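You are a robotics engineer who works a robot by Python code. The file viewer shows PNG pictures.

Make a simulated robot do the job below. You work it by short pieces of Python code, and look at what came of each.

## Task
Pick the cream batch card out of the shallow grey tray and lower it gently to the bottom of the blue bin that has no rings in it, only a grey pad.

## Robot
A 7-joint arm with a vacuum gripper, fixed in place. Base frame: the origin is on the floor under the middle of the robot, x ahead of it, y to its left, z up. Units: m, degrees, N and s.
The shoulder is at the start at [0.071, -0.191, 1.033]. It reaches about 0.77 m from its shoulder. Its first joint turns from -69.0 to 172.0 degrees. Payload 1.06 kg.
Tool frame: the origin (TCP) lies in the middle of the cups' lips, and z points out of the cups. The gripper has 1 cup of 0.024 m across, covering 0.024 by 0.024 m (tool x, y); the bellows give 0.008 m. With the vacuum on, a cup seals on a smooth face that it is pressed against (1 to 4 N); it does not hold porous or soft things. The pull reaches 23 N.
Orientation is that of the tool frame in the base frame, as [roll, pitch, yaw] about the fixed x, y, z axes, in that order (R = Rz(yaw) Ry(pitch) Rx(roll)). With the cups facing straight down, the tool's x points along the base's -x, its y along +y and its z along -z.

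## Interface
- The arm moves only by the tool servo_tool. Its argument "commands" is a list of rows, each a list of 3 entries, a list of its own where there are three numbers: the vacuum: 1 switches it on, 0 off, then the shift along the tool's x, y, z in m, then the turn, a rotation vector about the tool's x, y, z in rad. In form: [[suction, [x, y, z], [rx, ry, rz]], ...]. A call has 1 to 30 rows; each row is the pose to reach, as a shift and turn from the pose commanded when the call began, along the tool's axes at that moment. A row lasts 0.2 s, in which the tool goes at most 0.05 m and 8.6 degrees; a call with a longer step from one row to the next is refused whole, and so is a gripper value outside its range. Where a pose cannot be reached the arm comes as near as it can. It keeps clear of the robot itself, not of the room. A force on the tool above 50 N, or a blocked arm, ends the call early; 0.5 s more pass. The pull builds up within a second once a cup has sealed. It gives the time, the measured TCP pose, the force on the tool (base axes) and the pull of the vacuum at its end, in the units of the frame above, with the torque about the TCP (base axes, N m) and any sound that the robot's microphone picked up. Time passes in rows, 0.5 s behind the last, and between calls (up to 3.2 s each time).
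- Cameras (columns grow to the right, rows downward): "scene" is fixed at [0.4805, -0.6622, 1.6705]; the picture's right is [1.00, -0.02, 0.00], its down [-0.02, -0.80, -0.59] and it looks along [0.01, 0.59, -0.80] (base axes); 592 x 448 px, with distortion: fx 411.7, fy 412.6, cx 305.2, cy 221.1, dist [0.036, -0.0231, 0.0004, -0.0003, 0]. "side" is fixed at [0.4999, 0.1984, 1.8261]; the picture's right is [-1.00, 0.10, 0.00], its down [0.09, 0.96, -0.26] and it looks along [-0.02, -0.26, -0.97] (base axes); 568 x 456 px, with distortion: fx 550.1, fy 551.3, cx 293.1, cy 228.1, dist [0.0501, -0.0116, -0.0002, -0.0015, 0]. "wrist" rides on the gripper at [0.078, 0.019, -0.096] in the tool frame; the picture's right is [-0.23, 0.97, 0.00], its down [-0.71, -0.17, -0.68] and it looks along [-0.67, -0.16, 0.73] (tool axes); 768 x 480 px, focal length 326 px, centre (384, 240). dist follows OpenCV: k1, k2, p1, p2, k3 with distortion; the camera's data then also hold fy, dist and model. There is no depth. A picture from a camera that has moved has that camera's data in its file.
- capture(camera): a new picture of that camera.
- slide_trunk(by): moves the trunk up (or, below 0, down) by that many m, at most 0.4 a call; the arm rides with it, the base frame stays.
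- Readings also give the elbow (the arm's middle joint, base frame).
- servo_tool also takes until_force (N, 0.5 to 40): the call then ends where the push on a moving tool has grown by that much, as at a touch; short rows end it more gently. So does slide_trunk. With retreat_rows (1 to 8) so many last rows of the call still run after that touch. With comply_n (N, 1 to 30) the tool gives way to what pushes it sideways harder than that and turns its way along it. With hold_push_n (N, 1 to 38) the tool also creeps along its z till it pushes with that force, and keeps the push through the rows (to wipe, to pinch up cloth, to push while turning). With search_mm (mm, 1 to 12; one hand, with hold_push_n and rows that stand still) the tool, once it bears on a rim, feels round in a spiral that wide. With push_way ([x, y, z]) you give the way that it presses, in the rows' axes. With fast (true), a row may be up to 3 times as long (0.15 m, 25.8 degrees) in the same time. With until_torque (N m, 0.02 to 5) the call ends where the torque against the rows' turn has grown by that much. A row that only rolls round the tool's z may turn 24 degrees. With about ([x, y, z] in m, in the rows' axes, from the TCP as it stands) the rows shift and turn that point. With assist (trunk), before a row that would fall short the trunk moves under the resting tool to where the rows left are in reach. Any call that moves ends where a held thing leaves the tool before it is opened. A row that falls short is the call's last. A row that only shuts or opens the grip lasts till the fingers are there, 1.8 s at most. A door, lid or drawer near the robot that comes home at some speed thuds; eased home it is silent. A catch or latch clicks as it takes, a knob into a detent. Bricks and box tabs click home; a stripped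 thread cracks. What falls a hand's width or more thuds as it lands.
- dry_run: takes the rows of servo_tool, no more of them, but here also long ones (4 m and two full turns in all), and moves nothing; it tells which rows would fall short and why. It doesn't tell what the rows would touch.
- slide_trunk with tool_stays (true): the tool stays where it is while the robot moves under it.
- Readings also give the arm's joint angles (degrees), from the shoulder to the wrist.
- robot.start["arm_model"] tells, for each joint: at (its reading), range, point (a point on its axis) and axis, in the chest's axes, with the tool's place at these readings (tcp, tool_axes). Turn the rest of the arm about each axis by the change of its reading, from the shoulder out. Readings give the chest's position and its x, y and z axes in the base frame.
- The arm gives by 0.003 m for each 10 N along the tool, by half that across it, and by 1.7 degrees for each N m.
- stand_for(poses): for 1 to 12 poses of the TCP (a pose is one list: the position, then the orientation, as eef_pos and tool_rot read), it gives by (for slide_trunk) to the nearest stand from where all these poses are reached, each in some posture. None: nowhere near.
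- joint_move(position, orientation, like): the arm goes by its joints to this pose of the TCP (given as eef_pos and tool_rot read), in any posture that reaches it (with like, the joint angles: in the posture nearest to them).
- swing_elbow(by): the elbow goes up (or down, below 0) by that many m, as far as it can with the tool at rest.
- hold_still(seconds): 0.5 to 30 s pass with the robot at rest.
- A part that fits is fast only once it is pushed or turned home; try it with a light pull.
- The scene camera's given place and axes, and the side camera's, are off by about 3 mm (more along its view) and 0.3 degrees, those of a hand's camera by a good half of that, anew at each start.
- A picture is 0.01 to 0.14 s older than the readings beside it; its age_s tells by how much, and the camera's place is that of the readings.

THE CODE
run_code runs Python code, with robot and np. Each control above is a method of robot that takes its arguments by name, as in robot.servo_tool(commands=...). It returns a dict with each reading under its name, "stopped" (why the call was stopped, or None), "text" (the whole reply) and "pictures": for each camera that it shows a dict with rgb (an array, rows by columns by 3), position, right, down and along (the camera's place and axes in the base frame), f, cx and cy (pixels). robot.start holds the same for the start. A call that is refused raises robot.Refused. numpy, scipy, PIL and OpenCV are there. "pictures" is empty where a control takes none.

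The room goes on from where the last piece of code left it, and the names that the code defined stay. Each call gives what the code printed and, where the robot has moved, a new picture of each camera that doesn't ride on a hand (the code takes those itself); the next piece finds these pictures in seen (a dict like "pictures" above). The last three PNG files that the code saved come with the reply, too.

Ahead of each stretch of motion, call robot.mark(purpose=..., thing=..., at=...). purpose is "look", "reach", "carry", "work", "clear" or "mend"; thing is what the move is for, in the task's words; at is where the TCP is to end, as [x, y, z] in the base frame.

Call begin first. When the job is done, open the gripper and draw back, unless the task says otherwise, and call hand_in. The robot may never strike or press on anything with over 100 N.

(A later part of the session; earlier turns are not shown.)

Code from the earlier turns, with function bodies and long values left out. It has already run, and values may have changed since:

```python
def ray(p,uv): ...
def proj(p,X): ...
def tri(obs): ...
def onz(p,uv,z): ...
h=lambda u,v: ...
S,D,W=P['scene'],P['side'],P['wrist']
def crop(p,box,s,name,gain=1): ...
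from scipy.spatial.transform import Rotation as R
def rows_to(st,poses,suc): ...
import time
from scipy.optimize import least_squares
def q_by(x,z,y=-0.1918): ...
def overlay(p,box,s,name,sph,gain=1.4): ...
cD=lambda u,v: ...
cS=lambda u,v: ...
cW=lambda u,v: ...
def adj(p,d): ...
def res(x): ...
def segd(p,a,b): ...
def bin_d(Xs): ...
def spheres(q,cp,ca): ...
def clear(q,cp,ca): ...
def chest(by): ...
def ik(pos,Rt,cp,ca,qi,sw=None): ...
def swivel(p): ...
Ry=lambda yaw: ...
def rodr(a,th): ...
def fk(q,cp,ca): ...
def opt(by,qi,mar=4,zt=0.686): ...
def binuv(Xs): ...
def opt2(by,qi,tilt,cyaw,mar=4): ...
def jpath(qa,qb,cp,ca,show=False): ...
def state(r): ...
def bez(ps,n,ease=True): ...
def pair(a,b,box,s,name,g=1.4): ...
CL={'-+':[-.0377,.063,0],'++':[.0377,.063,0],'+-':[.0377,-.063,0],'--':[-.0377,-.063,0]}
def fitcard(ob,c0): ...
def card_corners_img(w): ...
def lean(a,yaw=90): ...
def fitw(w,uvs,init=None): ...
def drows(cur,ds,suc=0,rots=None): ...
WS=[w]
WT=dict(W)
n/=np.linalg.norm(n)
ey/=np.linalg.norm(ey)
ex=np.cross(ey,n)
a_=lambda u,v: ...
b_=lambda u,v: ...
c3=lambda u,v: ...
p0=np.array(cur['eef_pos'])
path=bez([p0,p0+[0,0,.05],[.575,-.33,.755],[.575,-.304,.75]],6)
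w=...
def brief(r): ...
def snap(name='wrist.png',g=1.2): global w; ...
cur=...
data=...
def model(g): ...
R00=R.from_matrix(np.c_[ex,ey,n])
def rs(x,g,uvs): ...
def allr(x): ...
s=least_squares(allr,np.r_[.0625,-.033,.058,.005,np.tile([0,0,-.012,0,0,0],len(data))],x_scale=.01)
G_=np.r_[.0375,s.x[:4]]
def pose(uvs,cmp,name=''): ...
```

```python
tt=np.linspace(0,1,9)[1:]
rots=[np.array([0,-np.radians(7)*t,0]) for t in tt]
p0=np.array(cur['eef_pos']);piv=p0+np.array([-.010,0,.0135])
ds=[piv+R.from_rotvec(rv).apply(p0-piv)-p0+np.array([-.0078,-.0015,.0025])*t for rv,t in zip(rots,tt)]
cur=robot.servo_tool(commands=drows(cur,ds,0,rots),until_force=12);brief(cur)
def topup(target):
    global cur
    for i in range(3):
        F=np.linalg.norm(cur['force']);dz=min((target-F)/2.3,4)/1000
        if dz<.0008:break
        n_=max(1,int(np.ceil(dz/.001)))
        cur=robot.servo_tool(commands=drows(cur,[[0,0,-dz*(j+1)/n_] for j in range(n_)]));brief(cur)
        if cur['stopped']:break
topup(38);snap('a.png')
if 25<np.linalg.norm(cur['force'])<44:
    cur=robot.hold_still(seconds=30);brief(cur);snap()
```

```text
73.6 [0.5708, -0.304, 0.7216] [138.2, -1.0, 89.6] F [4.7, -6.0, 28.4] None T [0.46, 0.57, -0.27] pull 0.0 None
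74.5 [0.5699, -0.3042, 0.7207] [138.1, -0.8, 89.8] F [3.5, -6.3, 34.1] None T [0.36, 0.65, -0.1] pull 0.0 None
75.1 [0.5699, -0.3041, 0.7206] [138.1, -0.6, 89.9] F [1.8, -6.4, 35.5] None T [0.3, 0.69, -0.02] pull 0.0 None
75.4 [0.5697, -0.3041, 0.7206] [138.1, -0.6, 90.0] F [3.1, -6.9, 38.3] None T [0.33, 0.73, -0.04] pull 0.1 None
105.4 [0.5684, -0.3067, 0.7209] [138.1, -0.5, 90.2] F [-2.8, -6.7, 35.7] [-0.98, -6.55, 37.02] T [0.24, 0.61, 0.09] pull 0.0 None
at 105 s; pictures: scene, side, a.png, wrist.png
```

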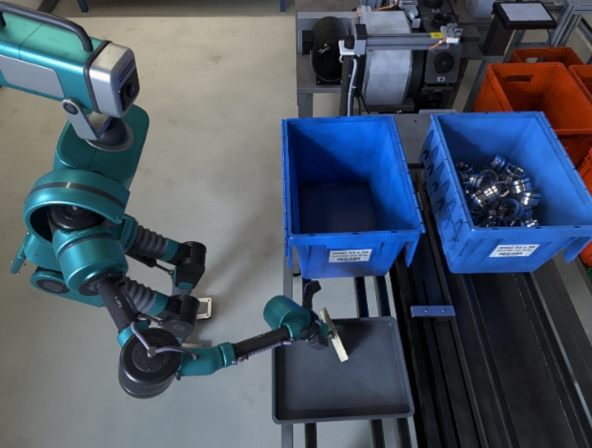

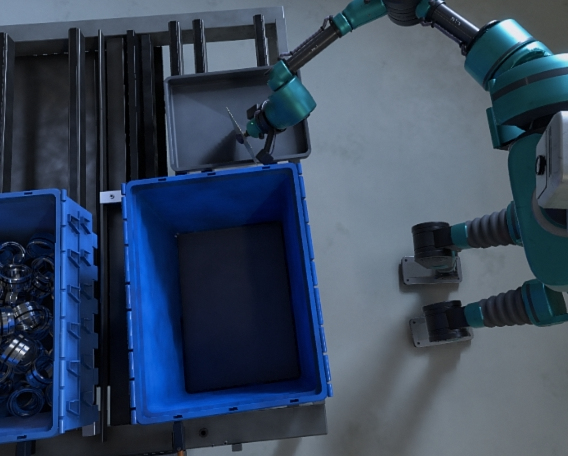

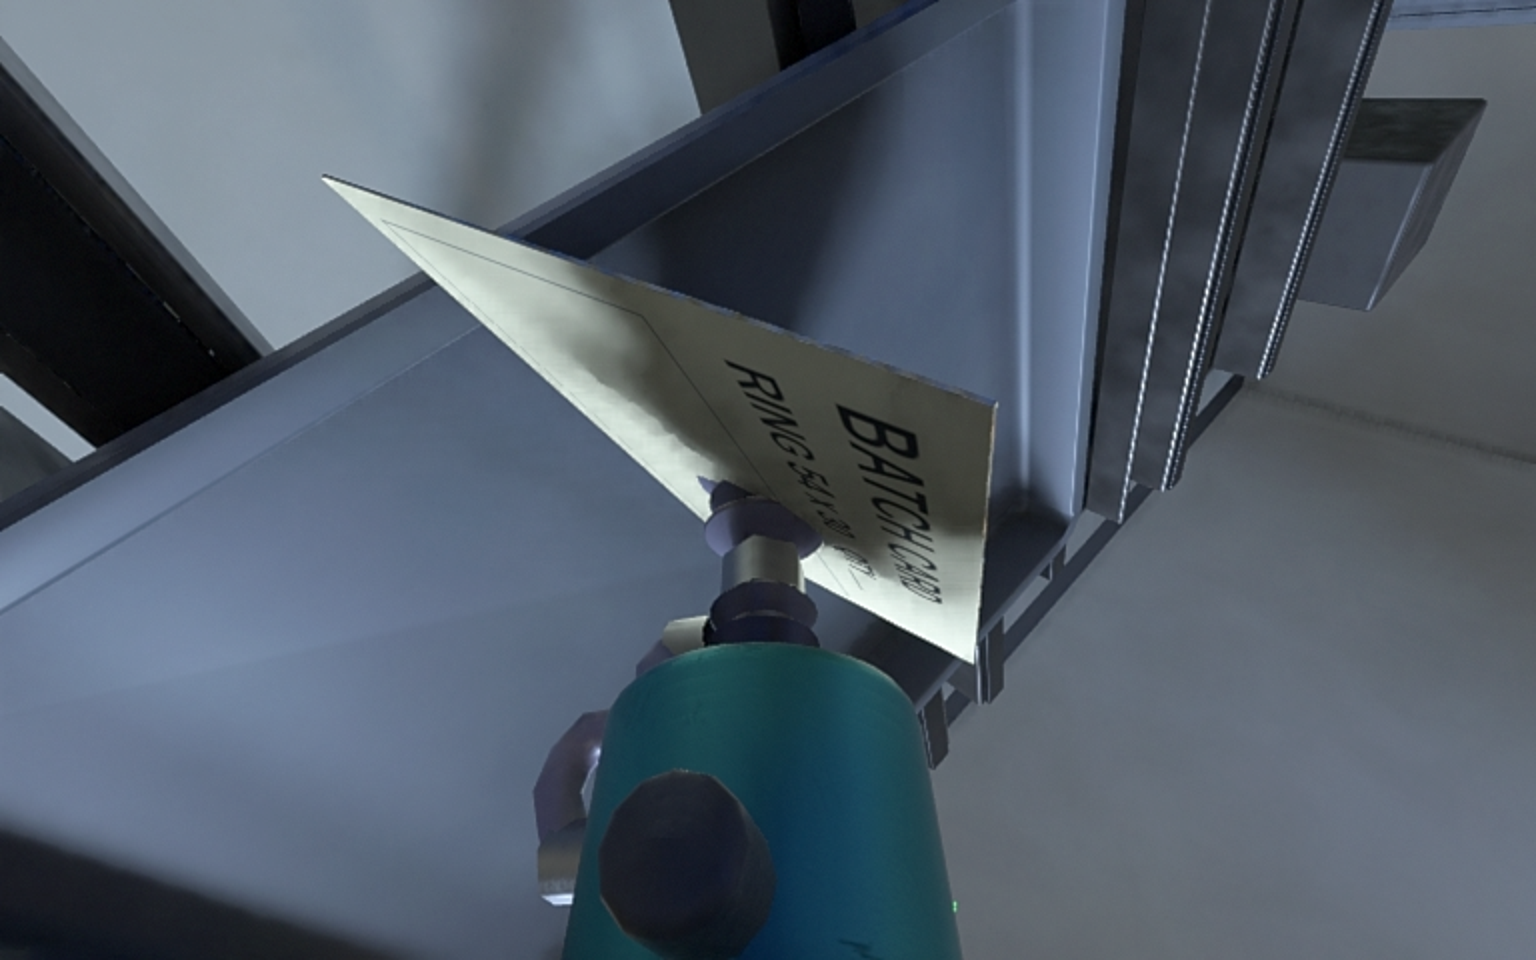

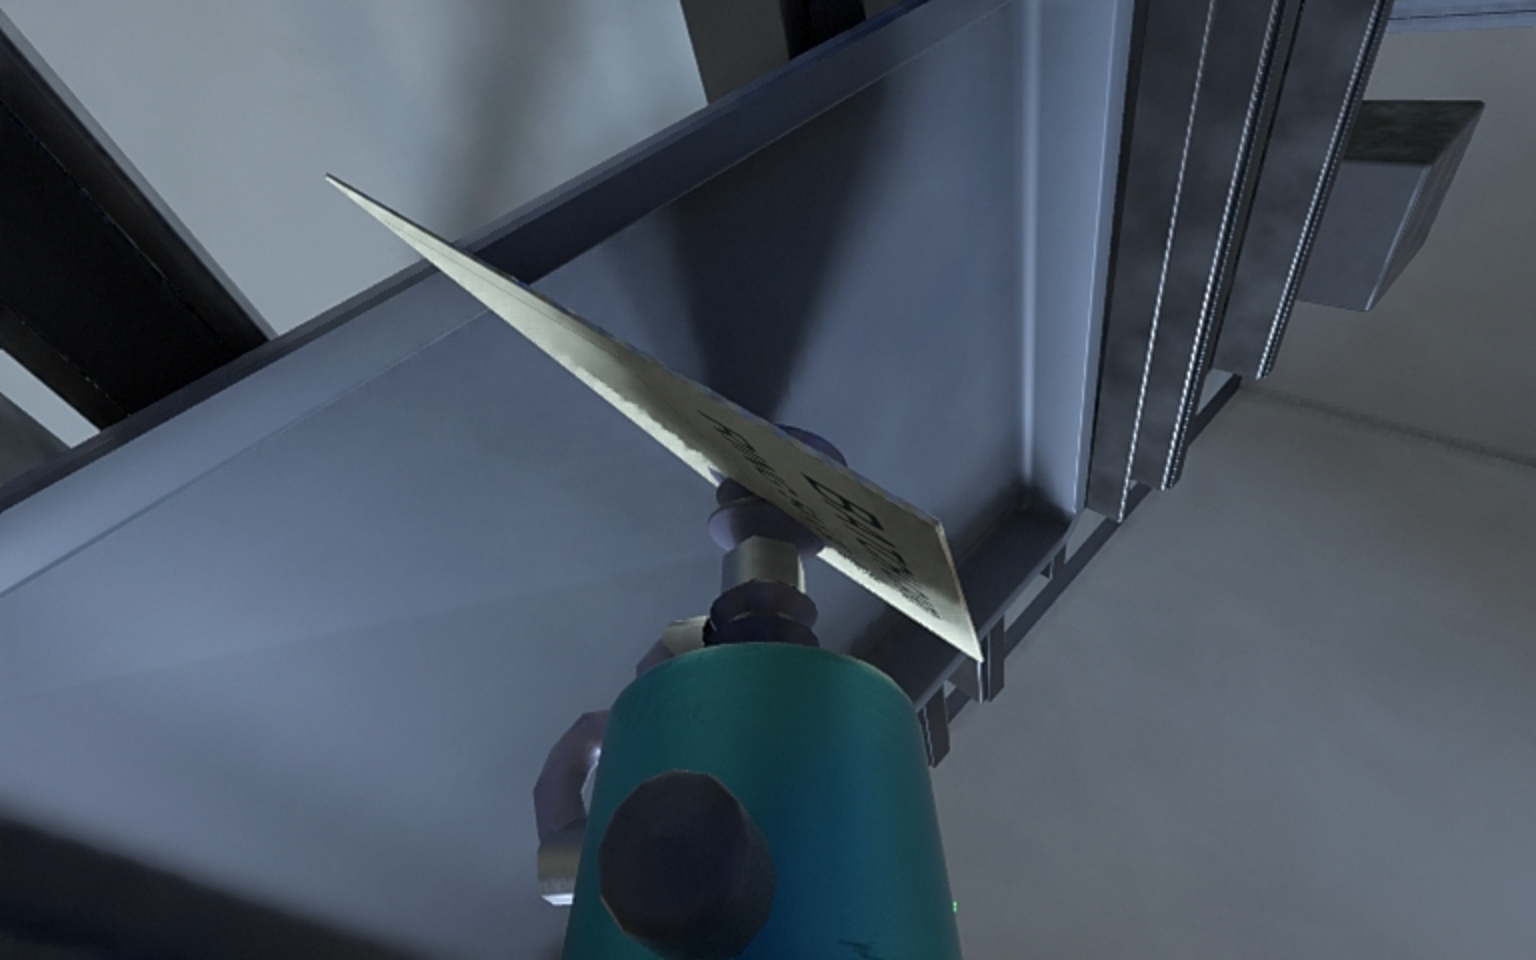

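```python
pose([(321,176),(992,406),(975,664),(382,220),(642,314),(848,596)],.008,'t75')
pose([(325,176),(936,527),(981,662),None,(622,360),None],.008,'t105')
cur=robot.hold_still(seconds=30);brief(cur);snap()
```

```text
t75 swivel pivot in card mm [ 5.1 -0.4  7.9] n [-0.343 -0.59  -0.73 ] n world [-0.926 -0.348  0.146] res 0.4
t105 swivel pivot in card mm [5.3 0.3 7.9] n [-0.391 -0.67  -0.63 ] n world [-0.919 -0.395  0.018] res 0.8
135.4 [0.5696, -0.3051, 0.7204] [137.5, -0.6, 90.2] F [-0.2, -6.1, 34.5] [-1.36, -6.77, 35.06] T [0.21, 0.34, 0.12] pull 0.0 None
at 135 s; pictures: scene, side, wrist.png
```

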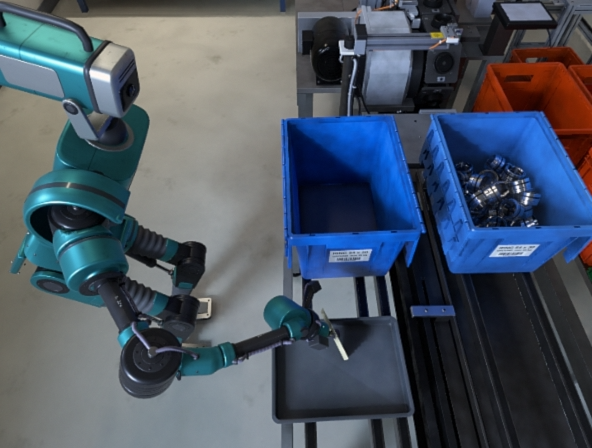

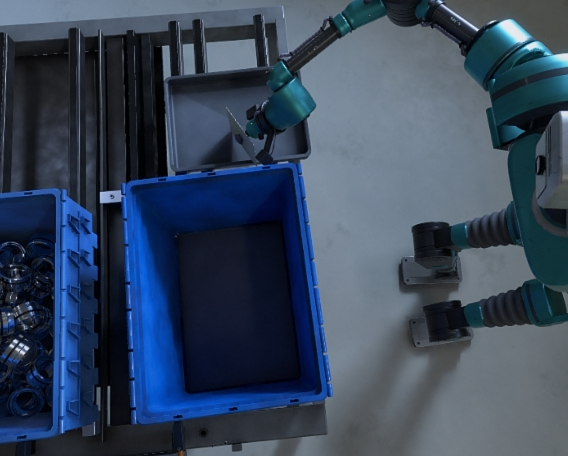

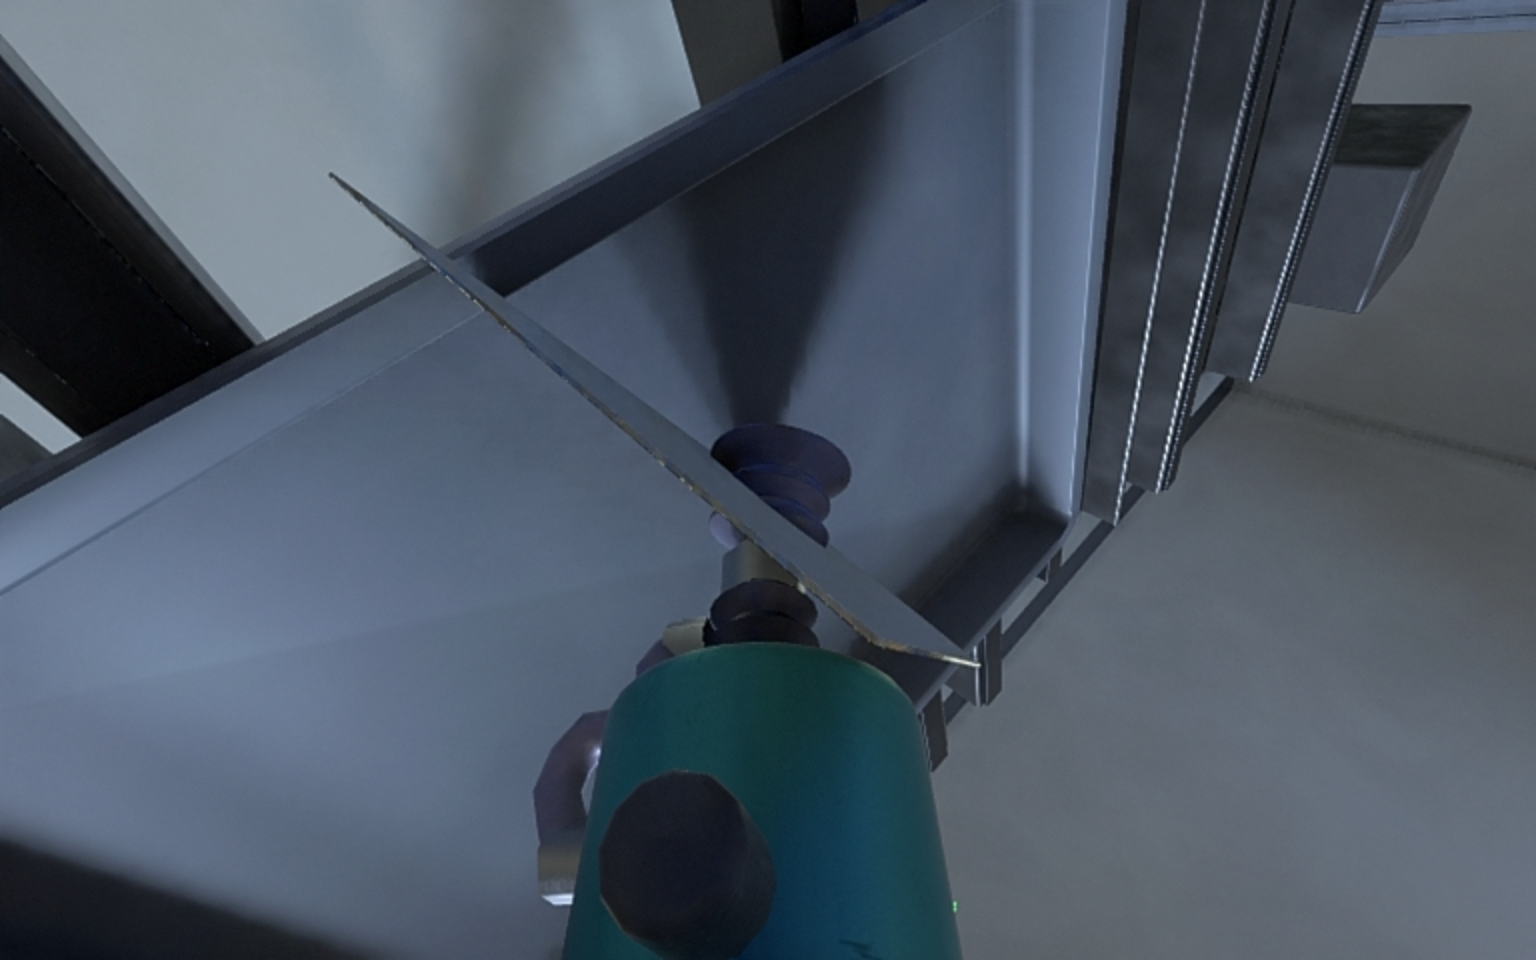

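```python
c_,Rc=pose([(329,175),(872,645),(979,667),None,None,None],.008,'t135')
for k in CL:print(k,np.round(c_+Rc.apply(CL[k]),4))
N={c:robot.capture(camera=c)['pictures'][c] for c in ['scene','side']}
crop(N['side'],(205,85,295,175),10,'b.png',1.8);crop(w,(330,200,450,330),8,'a.png',2.2)
```

```text
t135 swivel pivot in card mm [5.5 0.7 6.9] n [-0.413 -0.738 -0.534] n world [-0.903 -0.415 -0.11 ] res 0.0
-+ [ 0.5296 -0.2363  0.7169]
++ [ 0.5307 -0.2578  0.7891]
+- [ 0.5847 -0.3667  0.7559]
-- [ 0.5836 -0.3452  0.6837]
at 135 s; pictures: b.png, a.png
```

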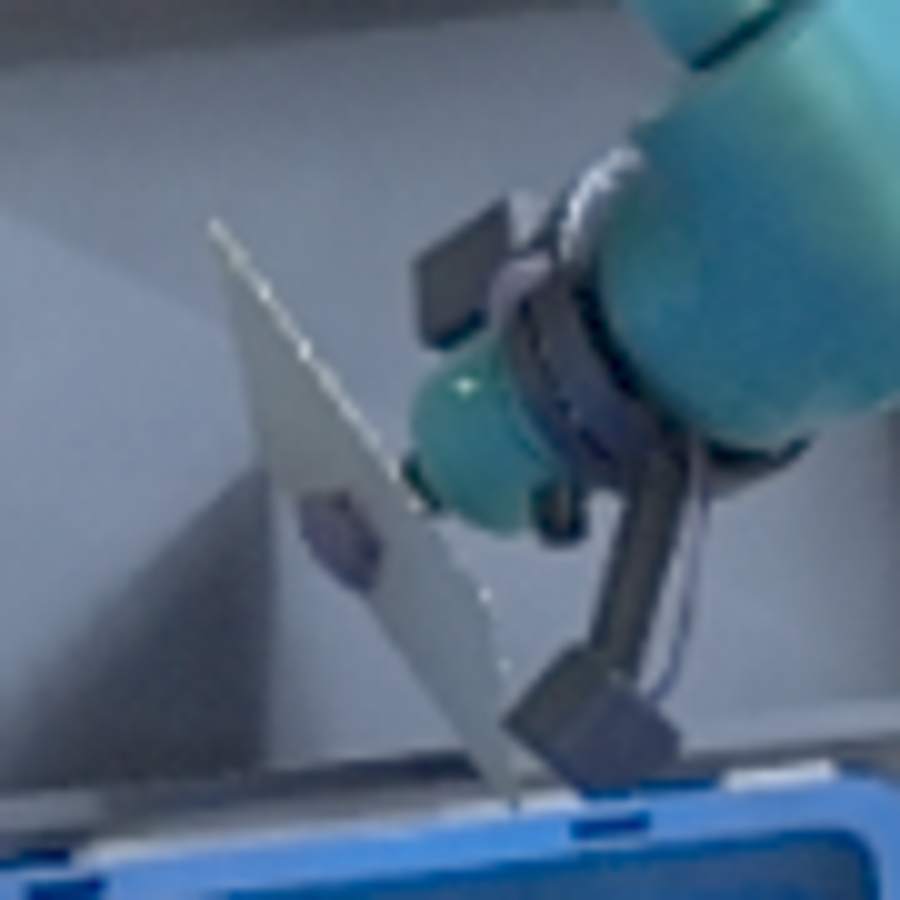

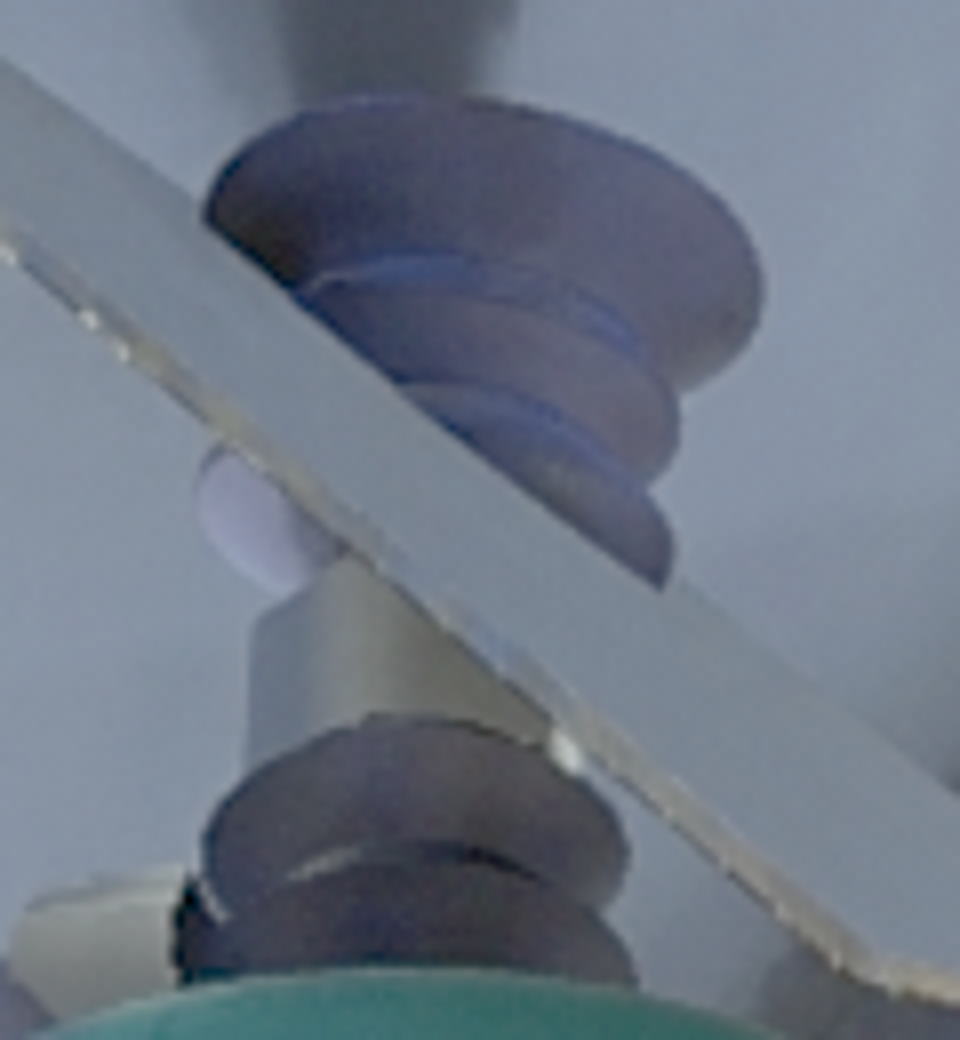

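```python
t0=time.time()
topup(40)
for i in range(4):
    cur=robot.hold_still(seconds=30);brief(cur)
    if cur['stopped'] or not 25<np.linalg.norm(cur['force'])<46:break
snap();print(time.time()-t0)
```

```text
136.1 [0.5695, -0.3052, 0.7204] [137.6, -0.7, 90.3] F [0.0, -6.1, 36.6] None T [0.25, 0.35, 0.11] pull 0.1 None
136.6 [0.5694, -0.3052, 0.7203] [137.4, -0.6, 90.3] F [0.4, -6.7, 41.2] None T [0.24, 0.4, 0.11] pull 0.0 None
166.6 [0.5702, -0.3049, 0.7189] [137.2, -0.2, 90.3] F [-0.1, -6.5, 39.5] [-0.4, -6.18, 40.3] T [0.08, 0.19, 0.15] pull 0.0 None
196.6 [0.5687, -0.3044, 0.717] [137.2, -0.2, 90.4] F [-1.2, -5.0, 37.7] [-0.29, -5.77, 38.47] T [0.09, 0.21, 0.16] pull 0.1 None
226.6 [0.5687, -0.3043, 0.7165] [137.2, -0.2, 90.4] F [-0.4, -5.9, 36.7] [-0.25, -5.38, 37.33] T [0.05, 0.18, 0.18] pull 0.0 None
256.6 [0.569, -0.3042, 0.7175] [137.2, -0.2, 90.4] F [-0.4, -5.2, 36.8] [-0.26, -5.13, 36.54] T [0.06, 0.17, 0.17] pull 0.1 None
128.97008776664734
at 257 s; pictures: scene, side, wrist.png
```

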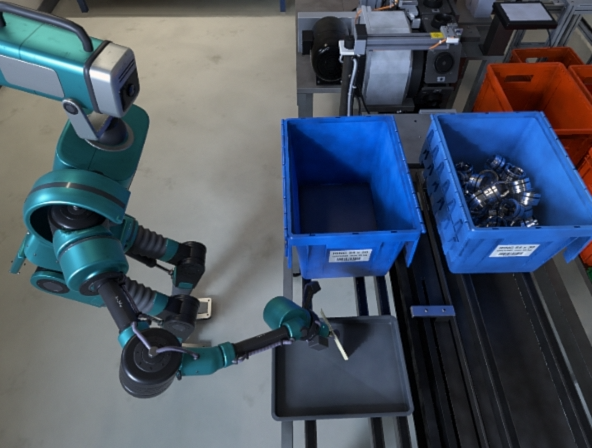

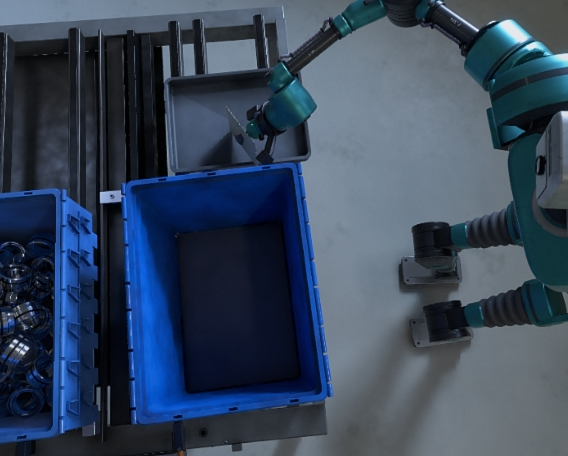

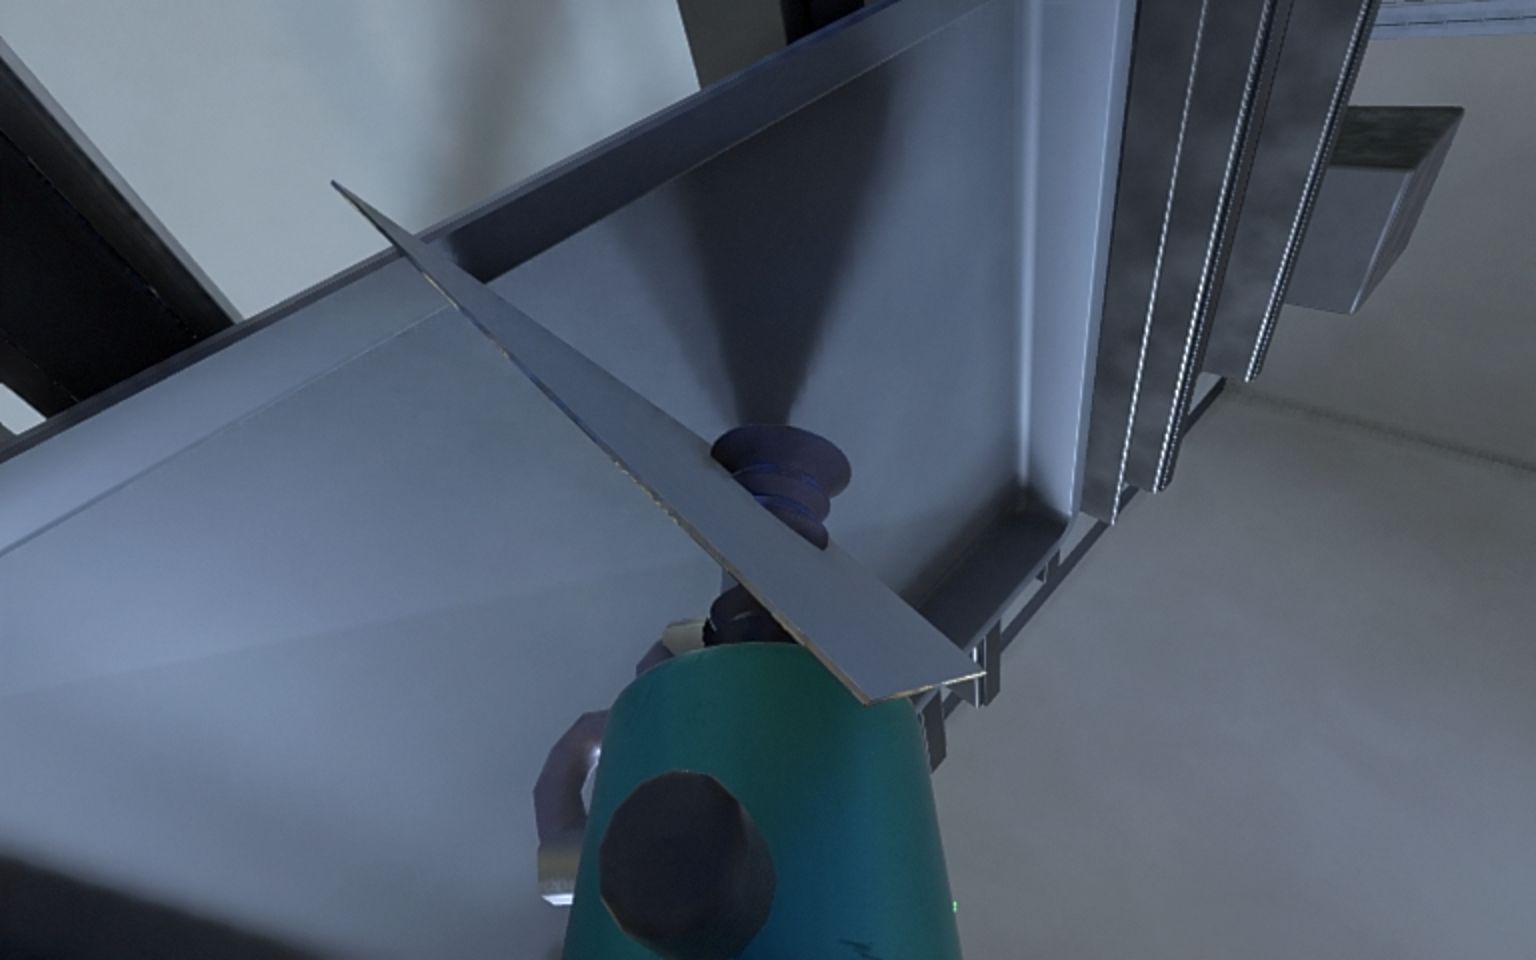

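```python
def pose2(uvs,cmp,name=''):
    s=least_squares(rs,[0,0,-.012,0,0,0],args=(G_,uvs),x_scale=.01);x=s.x;Rr=R.from_rotvec(x[3:])*R00
    print(name,'pivot(13mm) in card',np.round(1000*Rr.inv().apply(np.array([0,0,-.013-cmp])-x[:3]),1),'n',np.round(Rr.apply([0,0,1]),3),'rotvec from free',np.round(np.degrees(x[3:]),1))
for k,v in data.items():pose2(*v,k)
pose2([(321,176),(992,406),(975,664),(382,220),(642,314),(848,596)],.008,'t75')
pose2([(325,176),(936,527),(981,662),None,(622,360),None],.008,'t105')
pose2([(329,175),(872,645),(979,667),None,None,None],.008,'t135')
pose2([(331,182),(864,705),(985,676),None,None,None],.008,'t257')
pose2([(475,143),(845,197),(990,790),(506,180),(642,212),(874,657)],.008,'21N')
pose2([(481,140),(790,239),(983,800),(511,177),(624,224),None],.008,'21N+8')
pose2([(489,128),(784,292),(968,800),(518,167),(626,237),None],.008,'lean55')
N={c:robot.capture(camera=c)['pictures'][c] for c in ['scene','side']}
pair(D,N['side'],(150,50,320,180),5,'b.png',1.6)
```

```text
free0 pivot(13mm) in card [ 2.1 -2.3  1.9] n [-0.242 -0.591 -0.769] rotvec from free [-0.5 -0.3 -0.1]
free1 pivot(13mm) in card [ 1.7 -2.   1.7] n [-0.237 -0.594 -0.768] rotvec from free [-0.4  0.1  0.9]
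flat19 pivot(13mm) in card [ 2.8 -0.7  1.3] n [-0.02  -0.289 -0.957] rotvec from free [ 19.3 -14.8  -0.3]
flat19b pivot(13mm) in card [ 2.9 -0.7  1.5] n [-0.017 -0.293 -0.956] rotvec from free [ 19.  -15.   -0.1]
free2 pivot(13mm) in card [ 1.7 -2.1  1.8] n [-0.243 -0.595 -0.766] rotvec from free [-0.5  0.5  0.9]
lad0 pivot(13mm) in card [ 1.6 -2.6  3.1] n [-0.352 -0.644 -0.68 ] rotvec from free [-4.5  8.6  0.2]
lad20 pivot(13mm) in card [ 1.5 -2.7  2.7] n [-0.327 -0.569 -0.754] rotvec from free [1.2 6.2 0.1]
t75 pivot(13mm) in card [ 1.2 -3.1  2.8] n [-0.343 -0.59  -0.73 ] rotvec from free [-0.1  8.   0.7]
t105 pivot(13mm) in card [ 0.8 -2.7  3.5] n [-0.391 -0.67  -0.63 ] rotvec from free [-6.8 12.1  0.2]
t135 pivot(13mm) in card [ 0.6 -2.7  3.2] n [-0.413 -0.738 -0.534] rotvec from free [-13.   15.1   0.6]
t257 pivot(13mm) in card [-1.3 -3.   2.8] n [-0.419 -0.756 -0.503] rotvec from free [-14.9  15.9   0.5]
21N pivot(13mm) in card [ 0.8 -1.2  3.5] n [-0.115 -0.753 -0.648] rotvec from free [-13.3  -9.8   0.6]
21N+8 pivot(13mm) in card [ 0.4 -1.2  1.6] n [-0.122 -0.802 -0.586] rotvec from free [-17.8  -9.4   0.9]
lean55 pivot(13mm) in card [ 0.6 -1.   1.4] n [-0.128 -0.833 -0.538] rotvec from free [-20.7  -7.3   2.6]
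at 257 s; pictures: b.png
```

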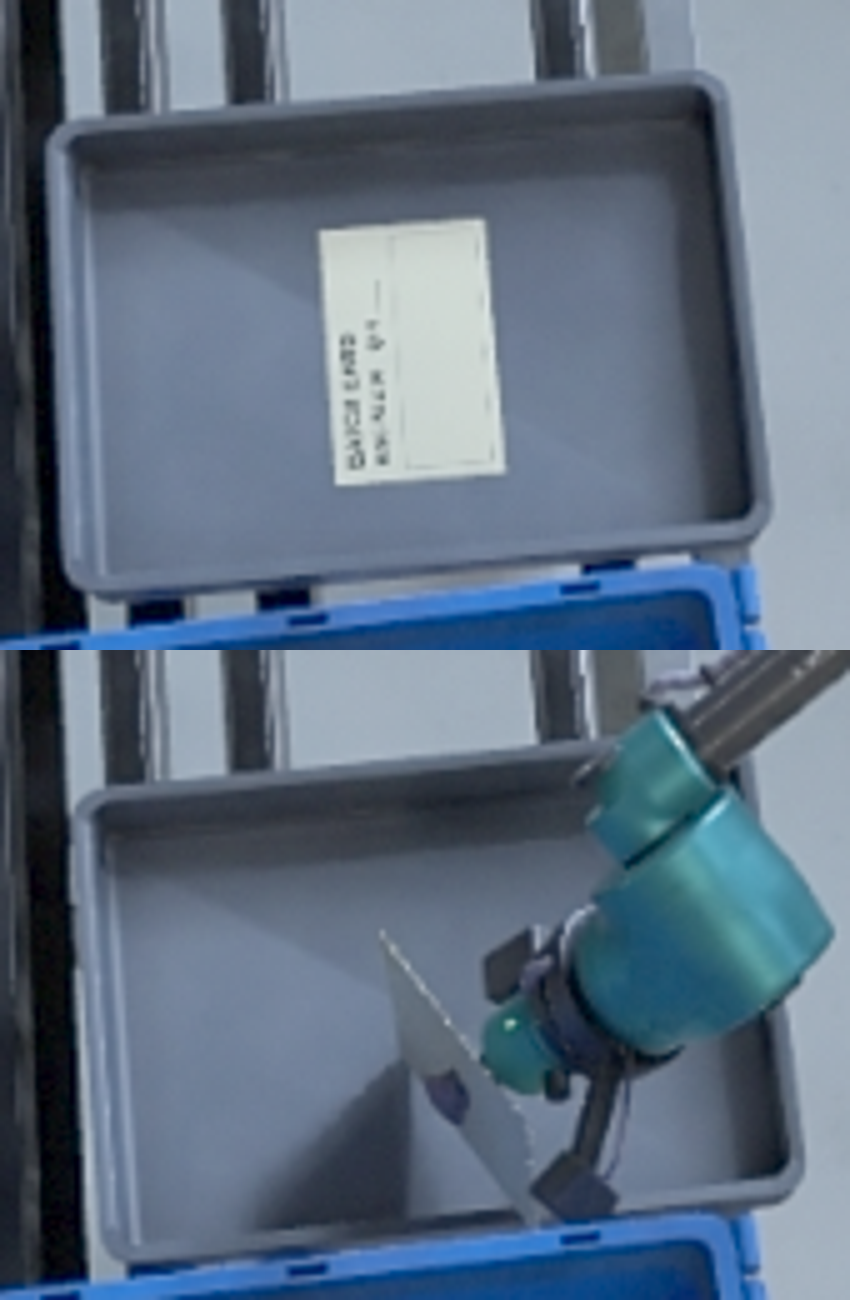

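```python
robot.mark(purpose='mend',thing='cream batch card',at=[.565,-.355,.69])
p0=np.array(cur['eef_pos'])
ds=[[0,0,.008],[0,0,.018],[0,-.003,.03],[.003,-.025,.034],[.006,-.048,.03]]
cur=robot.servo_tool(commands=drows(cur,ds));brief(cur)
p0=np.array(cur['eef_pos']);p1=np.array([.575,-.353,.720]);p2=np.array([.563,-.356,.697])
cur=robot.servo_tool(commands=rows_to(cur,[((p0+p1)/2,lean(40.5)),(p1,lean(39))]+[(p1+(p2-p1)*t,lean(39)) for t in np.linspace(0,1,11)[1:]],0),until_force=12);brief(cur);snap()
```

```text
258.7 [0.574, -0.3523, 0.7289] [138.1, 0.0, 90.2] F [0.8, 0.0, 0.2] None T [-0.01, -0.02, 0.0] pull 0.1 None
262.0 [0.5676, -0.3545, 0.7043] [140.8, 0.6, 90.0] F [0.2, 2.3, 5.3] None T [-0.25, -0.01, 0.02] pull 0.0 stopped in row 12: the force on the tool changed by as much as was asked; the commanded pose now lies on the row's line, as far along as the tool got
at 262 s; pictures: scene, side, wrist.png
```

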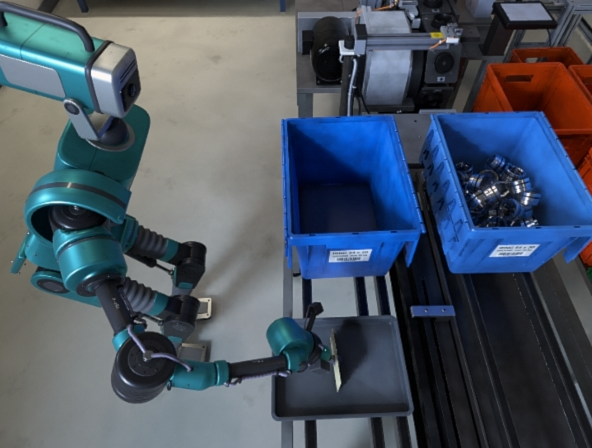

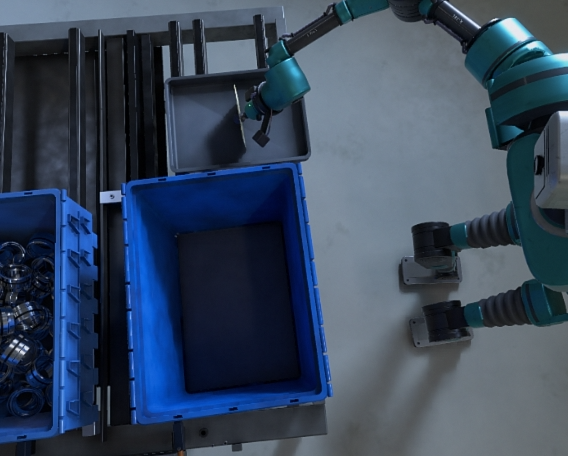

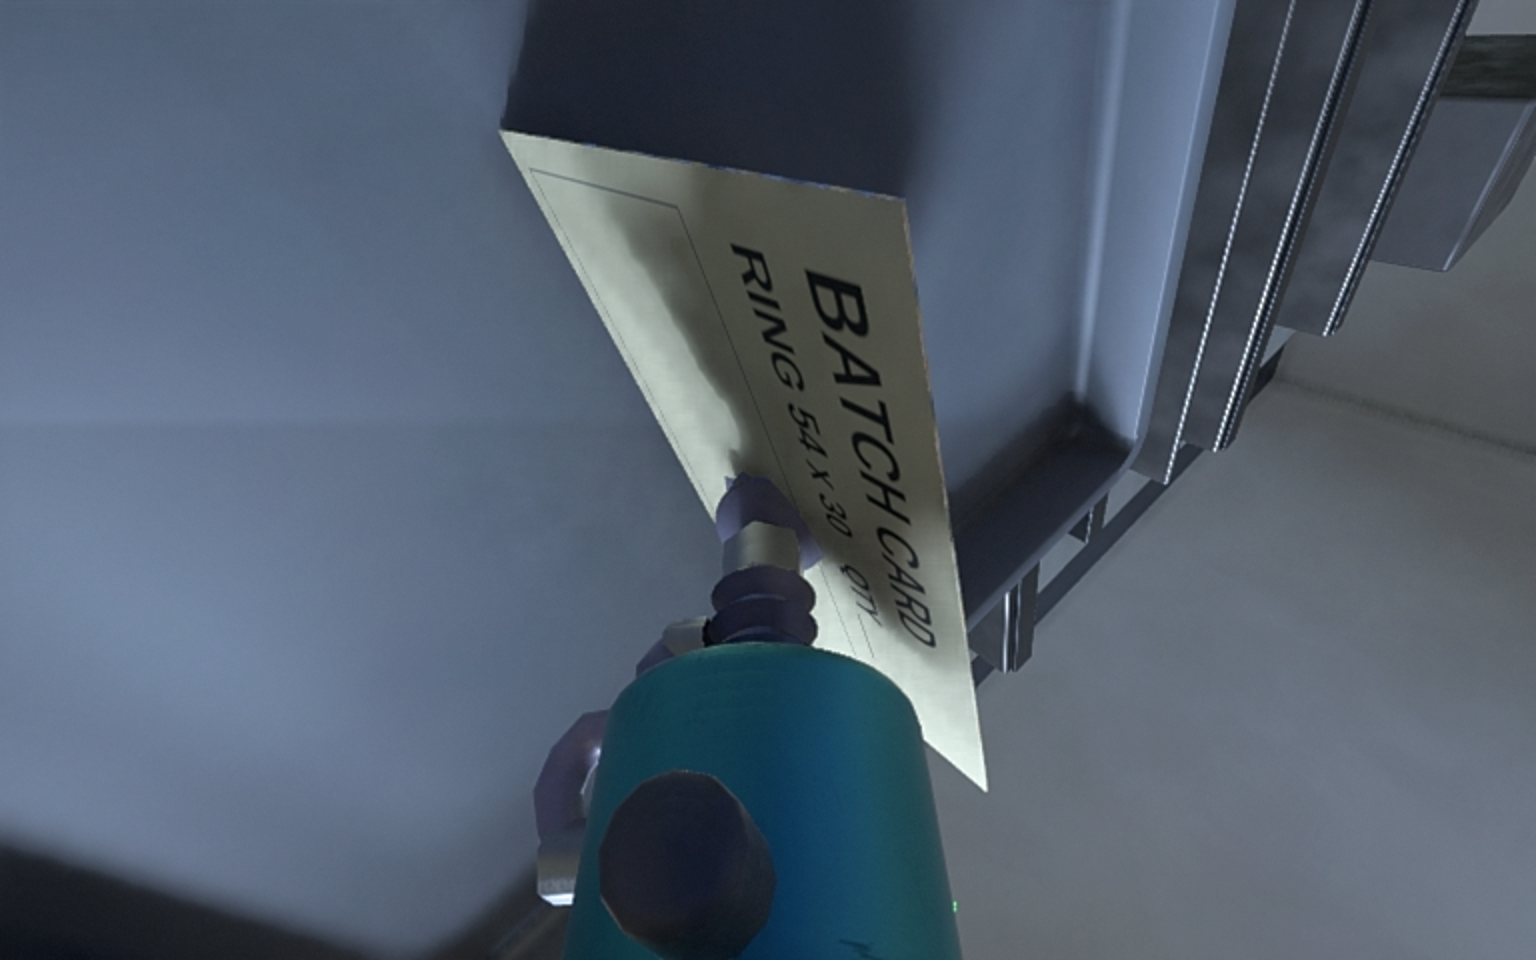

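```python
pose2([(499,130),(902,202),(987,793),(531,169),(678,207),(873,656)],.005,'t262')
cur=robot.servo_tool(commands=drows(cur,[[0,0,-s_] for s_ in np.arange(.0015,.0151,.0015)]),until_force=28);brief(cur)
topup(42)
for i in range(4):
    cur=robot.hold_still(seconds=30);brief(cur)
    if cur['stopped'] or not 30<np.linalg.norm(cur['force'])<47:break
snap()
```

```text
t262 pivot(13mm) in card [-2.4 -0.8  3.1] n [-0.089 -0.762 -0.641] rotvec from free [-13.6 -10.    2.7]
264.2 [0.5686, -0.3551, 0.7015] [140.1, 0.5, 90.0] F [1.4, -3.1, 31.7] None T [-0.39, 0.26, 0.06] pull 0.0 None
265.1 [0.5688, -0.3549, 0.7014] [140.2, 0.5, 90.0] F [1.7, -3.6, 39.4] None T [-0.35, 0.38, 0.09] pull 0.1 None
265.6 [0.5688, -0.3547, 0.7013] [140.0, 0.5, 89.9] F [1.7, -5.1, 41.8] None T [-0.38, 0.42, 0.09] pull 0.0 None
295.6 [0.5684, -0.3521, 0.7026] [140.0, 0.2, 89.9] F [2.0, -0.9, 40.1] [0.72, -0.93, 40.26] T [-0.29, 0.38, 0.01] pull 0.1 None
325.6 [0.5683, -0.352, 0.7024] [140.0, 0.2, 89.9] F [1.4, -0.4, 39.9] [0.82, -0.04, 39.83] T [-0.27, 0.38, 0.0] pull 0.0 None
355.6 [0.5683, -0.352, 0.7023] [140.0, 0.2, 89.9] F [1.1, -0.1, 39.3] [0.82, 0.0, 39.51] T [-0.2, 0.39, 0.0] pull 0.0 None
385.6 [0.5683, -0.352, 0.7021] [140.0, 0.2, 89.9] F [-0.2, -0.2, 38.9] [0.82, 0.02, 39.28] T [-0.24, 0.41, -0.01] pull 0.0 None
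at 386 s; pictures: scene, side, wrist.png
```

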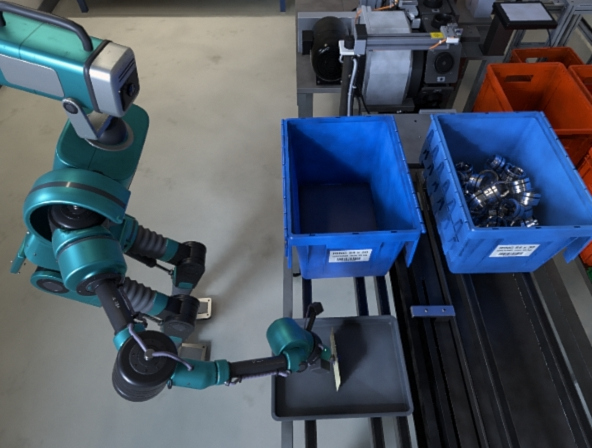

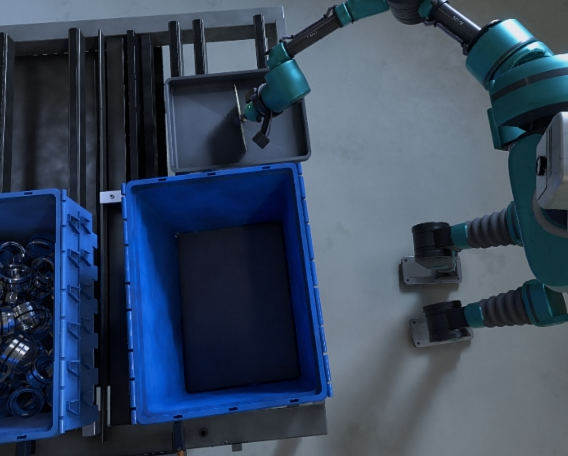

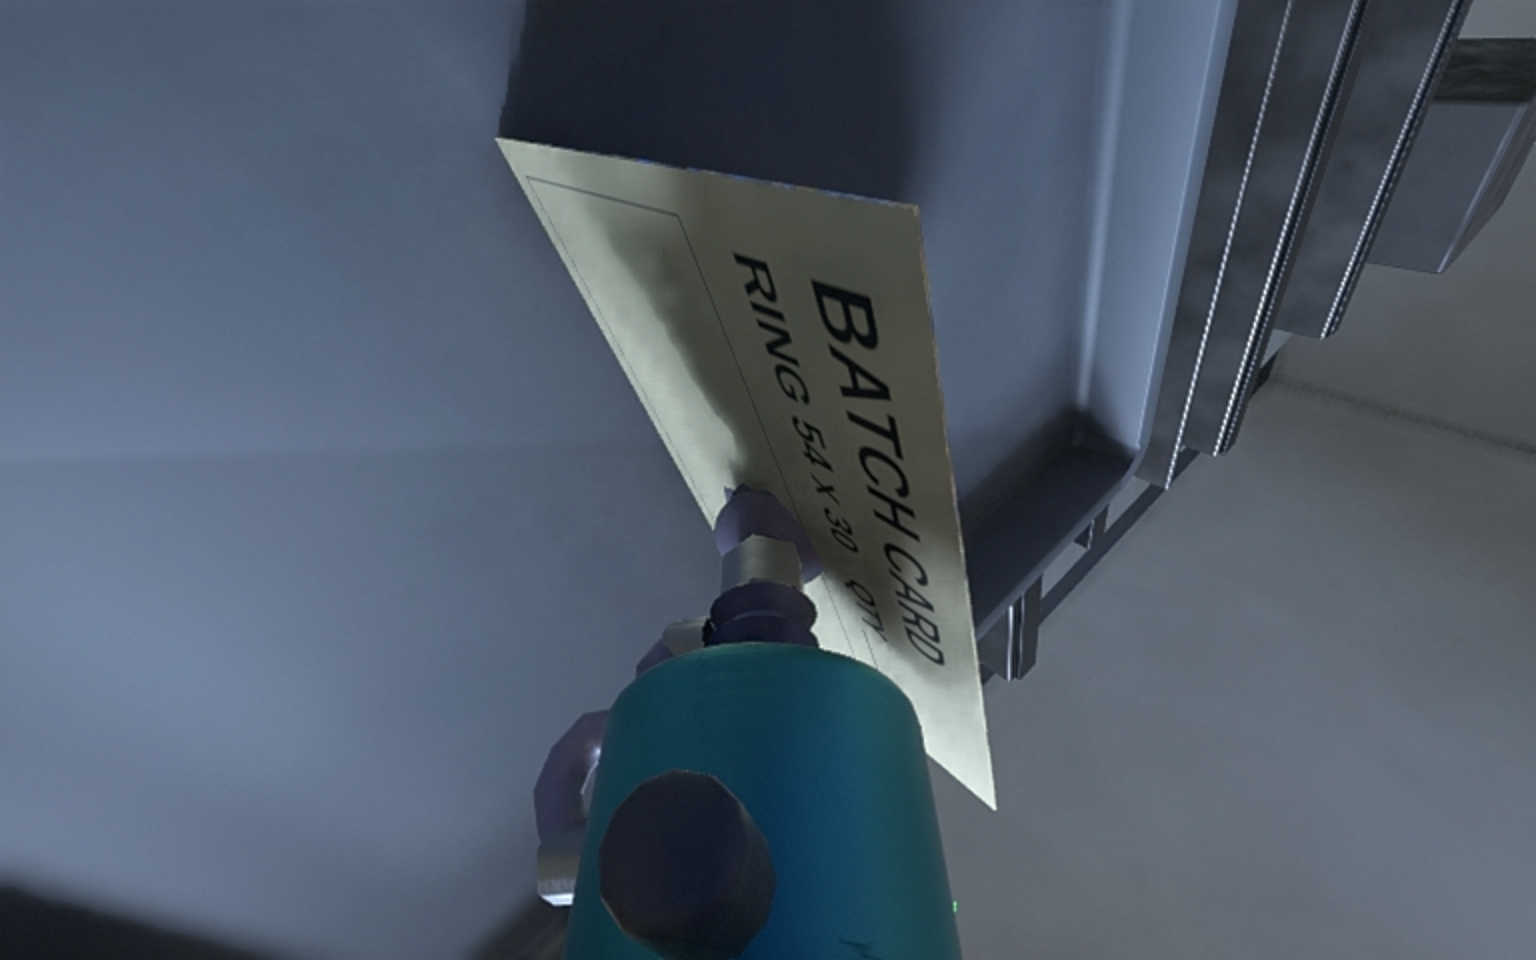

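```python
pose2([(495,139),(917,209),(997,811),(526,177),(678,215),(877,668)],.008,'t386')
def twist(deg,dz=0,step=1.0,ut=1.6,pre=0):
    global cur
    Rt=R.from_euler('xyz',cur['tool_rot'],degrees=True);v=Rt.apply([0,0,.020])
    n_=int(np.ceil(abs(deg)/step));tt=np.linspace(0,1,n_+1)[1:]
    rots=[np.radians(deg)*t*np.array([.995,.1,0]) for t in tt]
    ds=[R.from_rotvec(rv).apply(v)-v+np.array([0,0,dz*t+pre*min(1,t*n_/2)]) for rv,t in zip(rots,tt)]
    cur=robot.servo_tool(commands=drows(cur,ds,0,rots),until_torque=ut);brief(cur)
twist(4,pre=.006)
if np.linalg.norm(cur['force'])<34 and not cur['stopped']:twist(4)
snap()
```

```text
t386 pivot(13mm) in card [-2.9 -0.8  3.4] n [-0.087 -0.756 -0.649] rotvec from free [-13.1 -10.4   2.4]
386.7 [0.5684, -0.352, 0.7021] [140.8, -2.6, 89.9] F [0.4, 5.1, 25.5] None T [-0.73, 0.2, 0.01] pull 0.1 None
388.0 [0.5688, -0.3521, 0.7021] [141.3, -6.9, 89.6] F [-0.2, 2.4, 26.0] None T [-0.7, 0.27, 0.07] pull 0.1 None
at 388 s; pictures: scene, side, wrist.png
```

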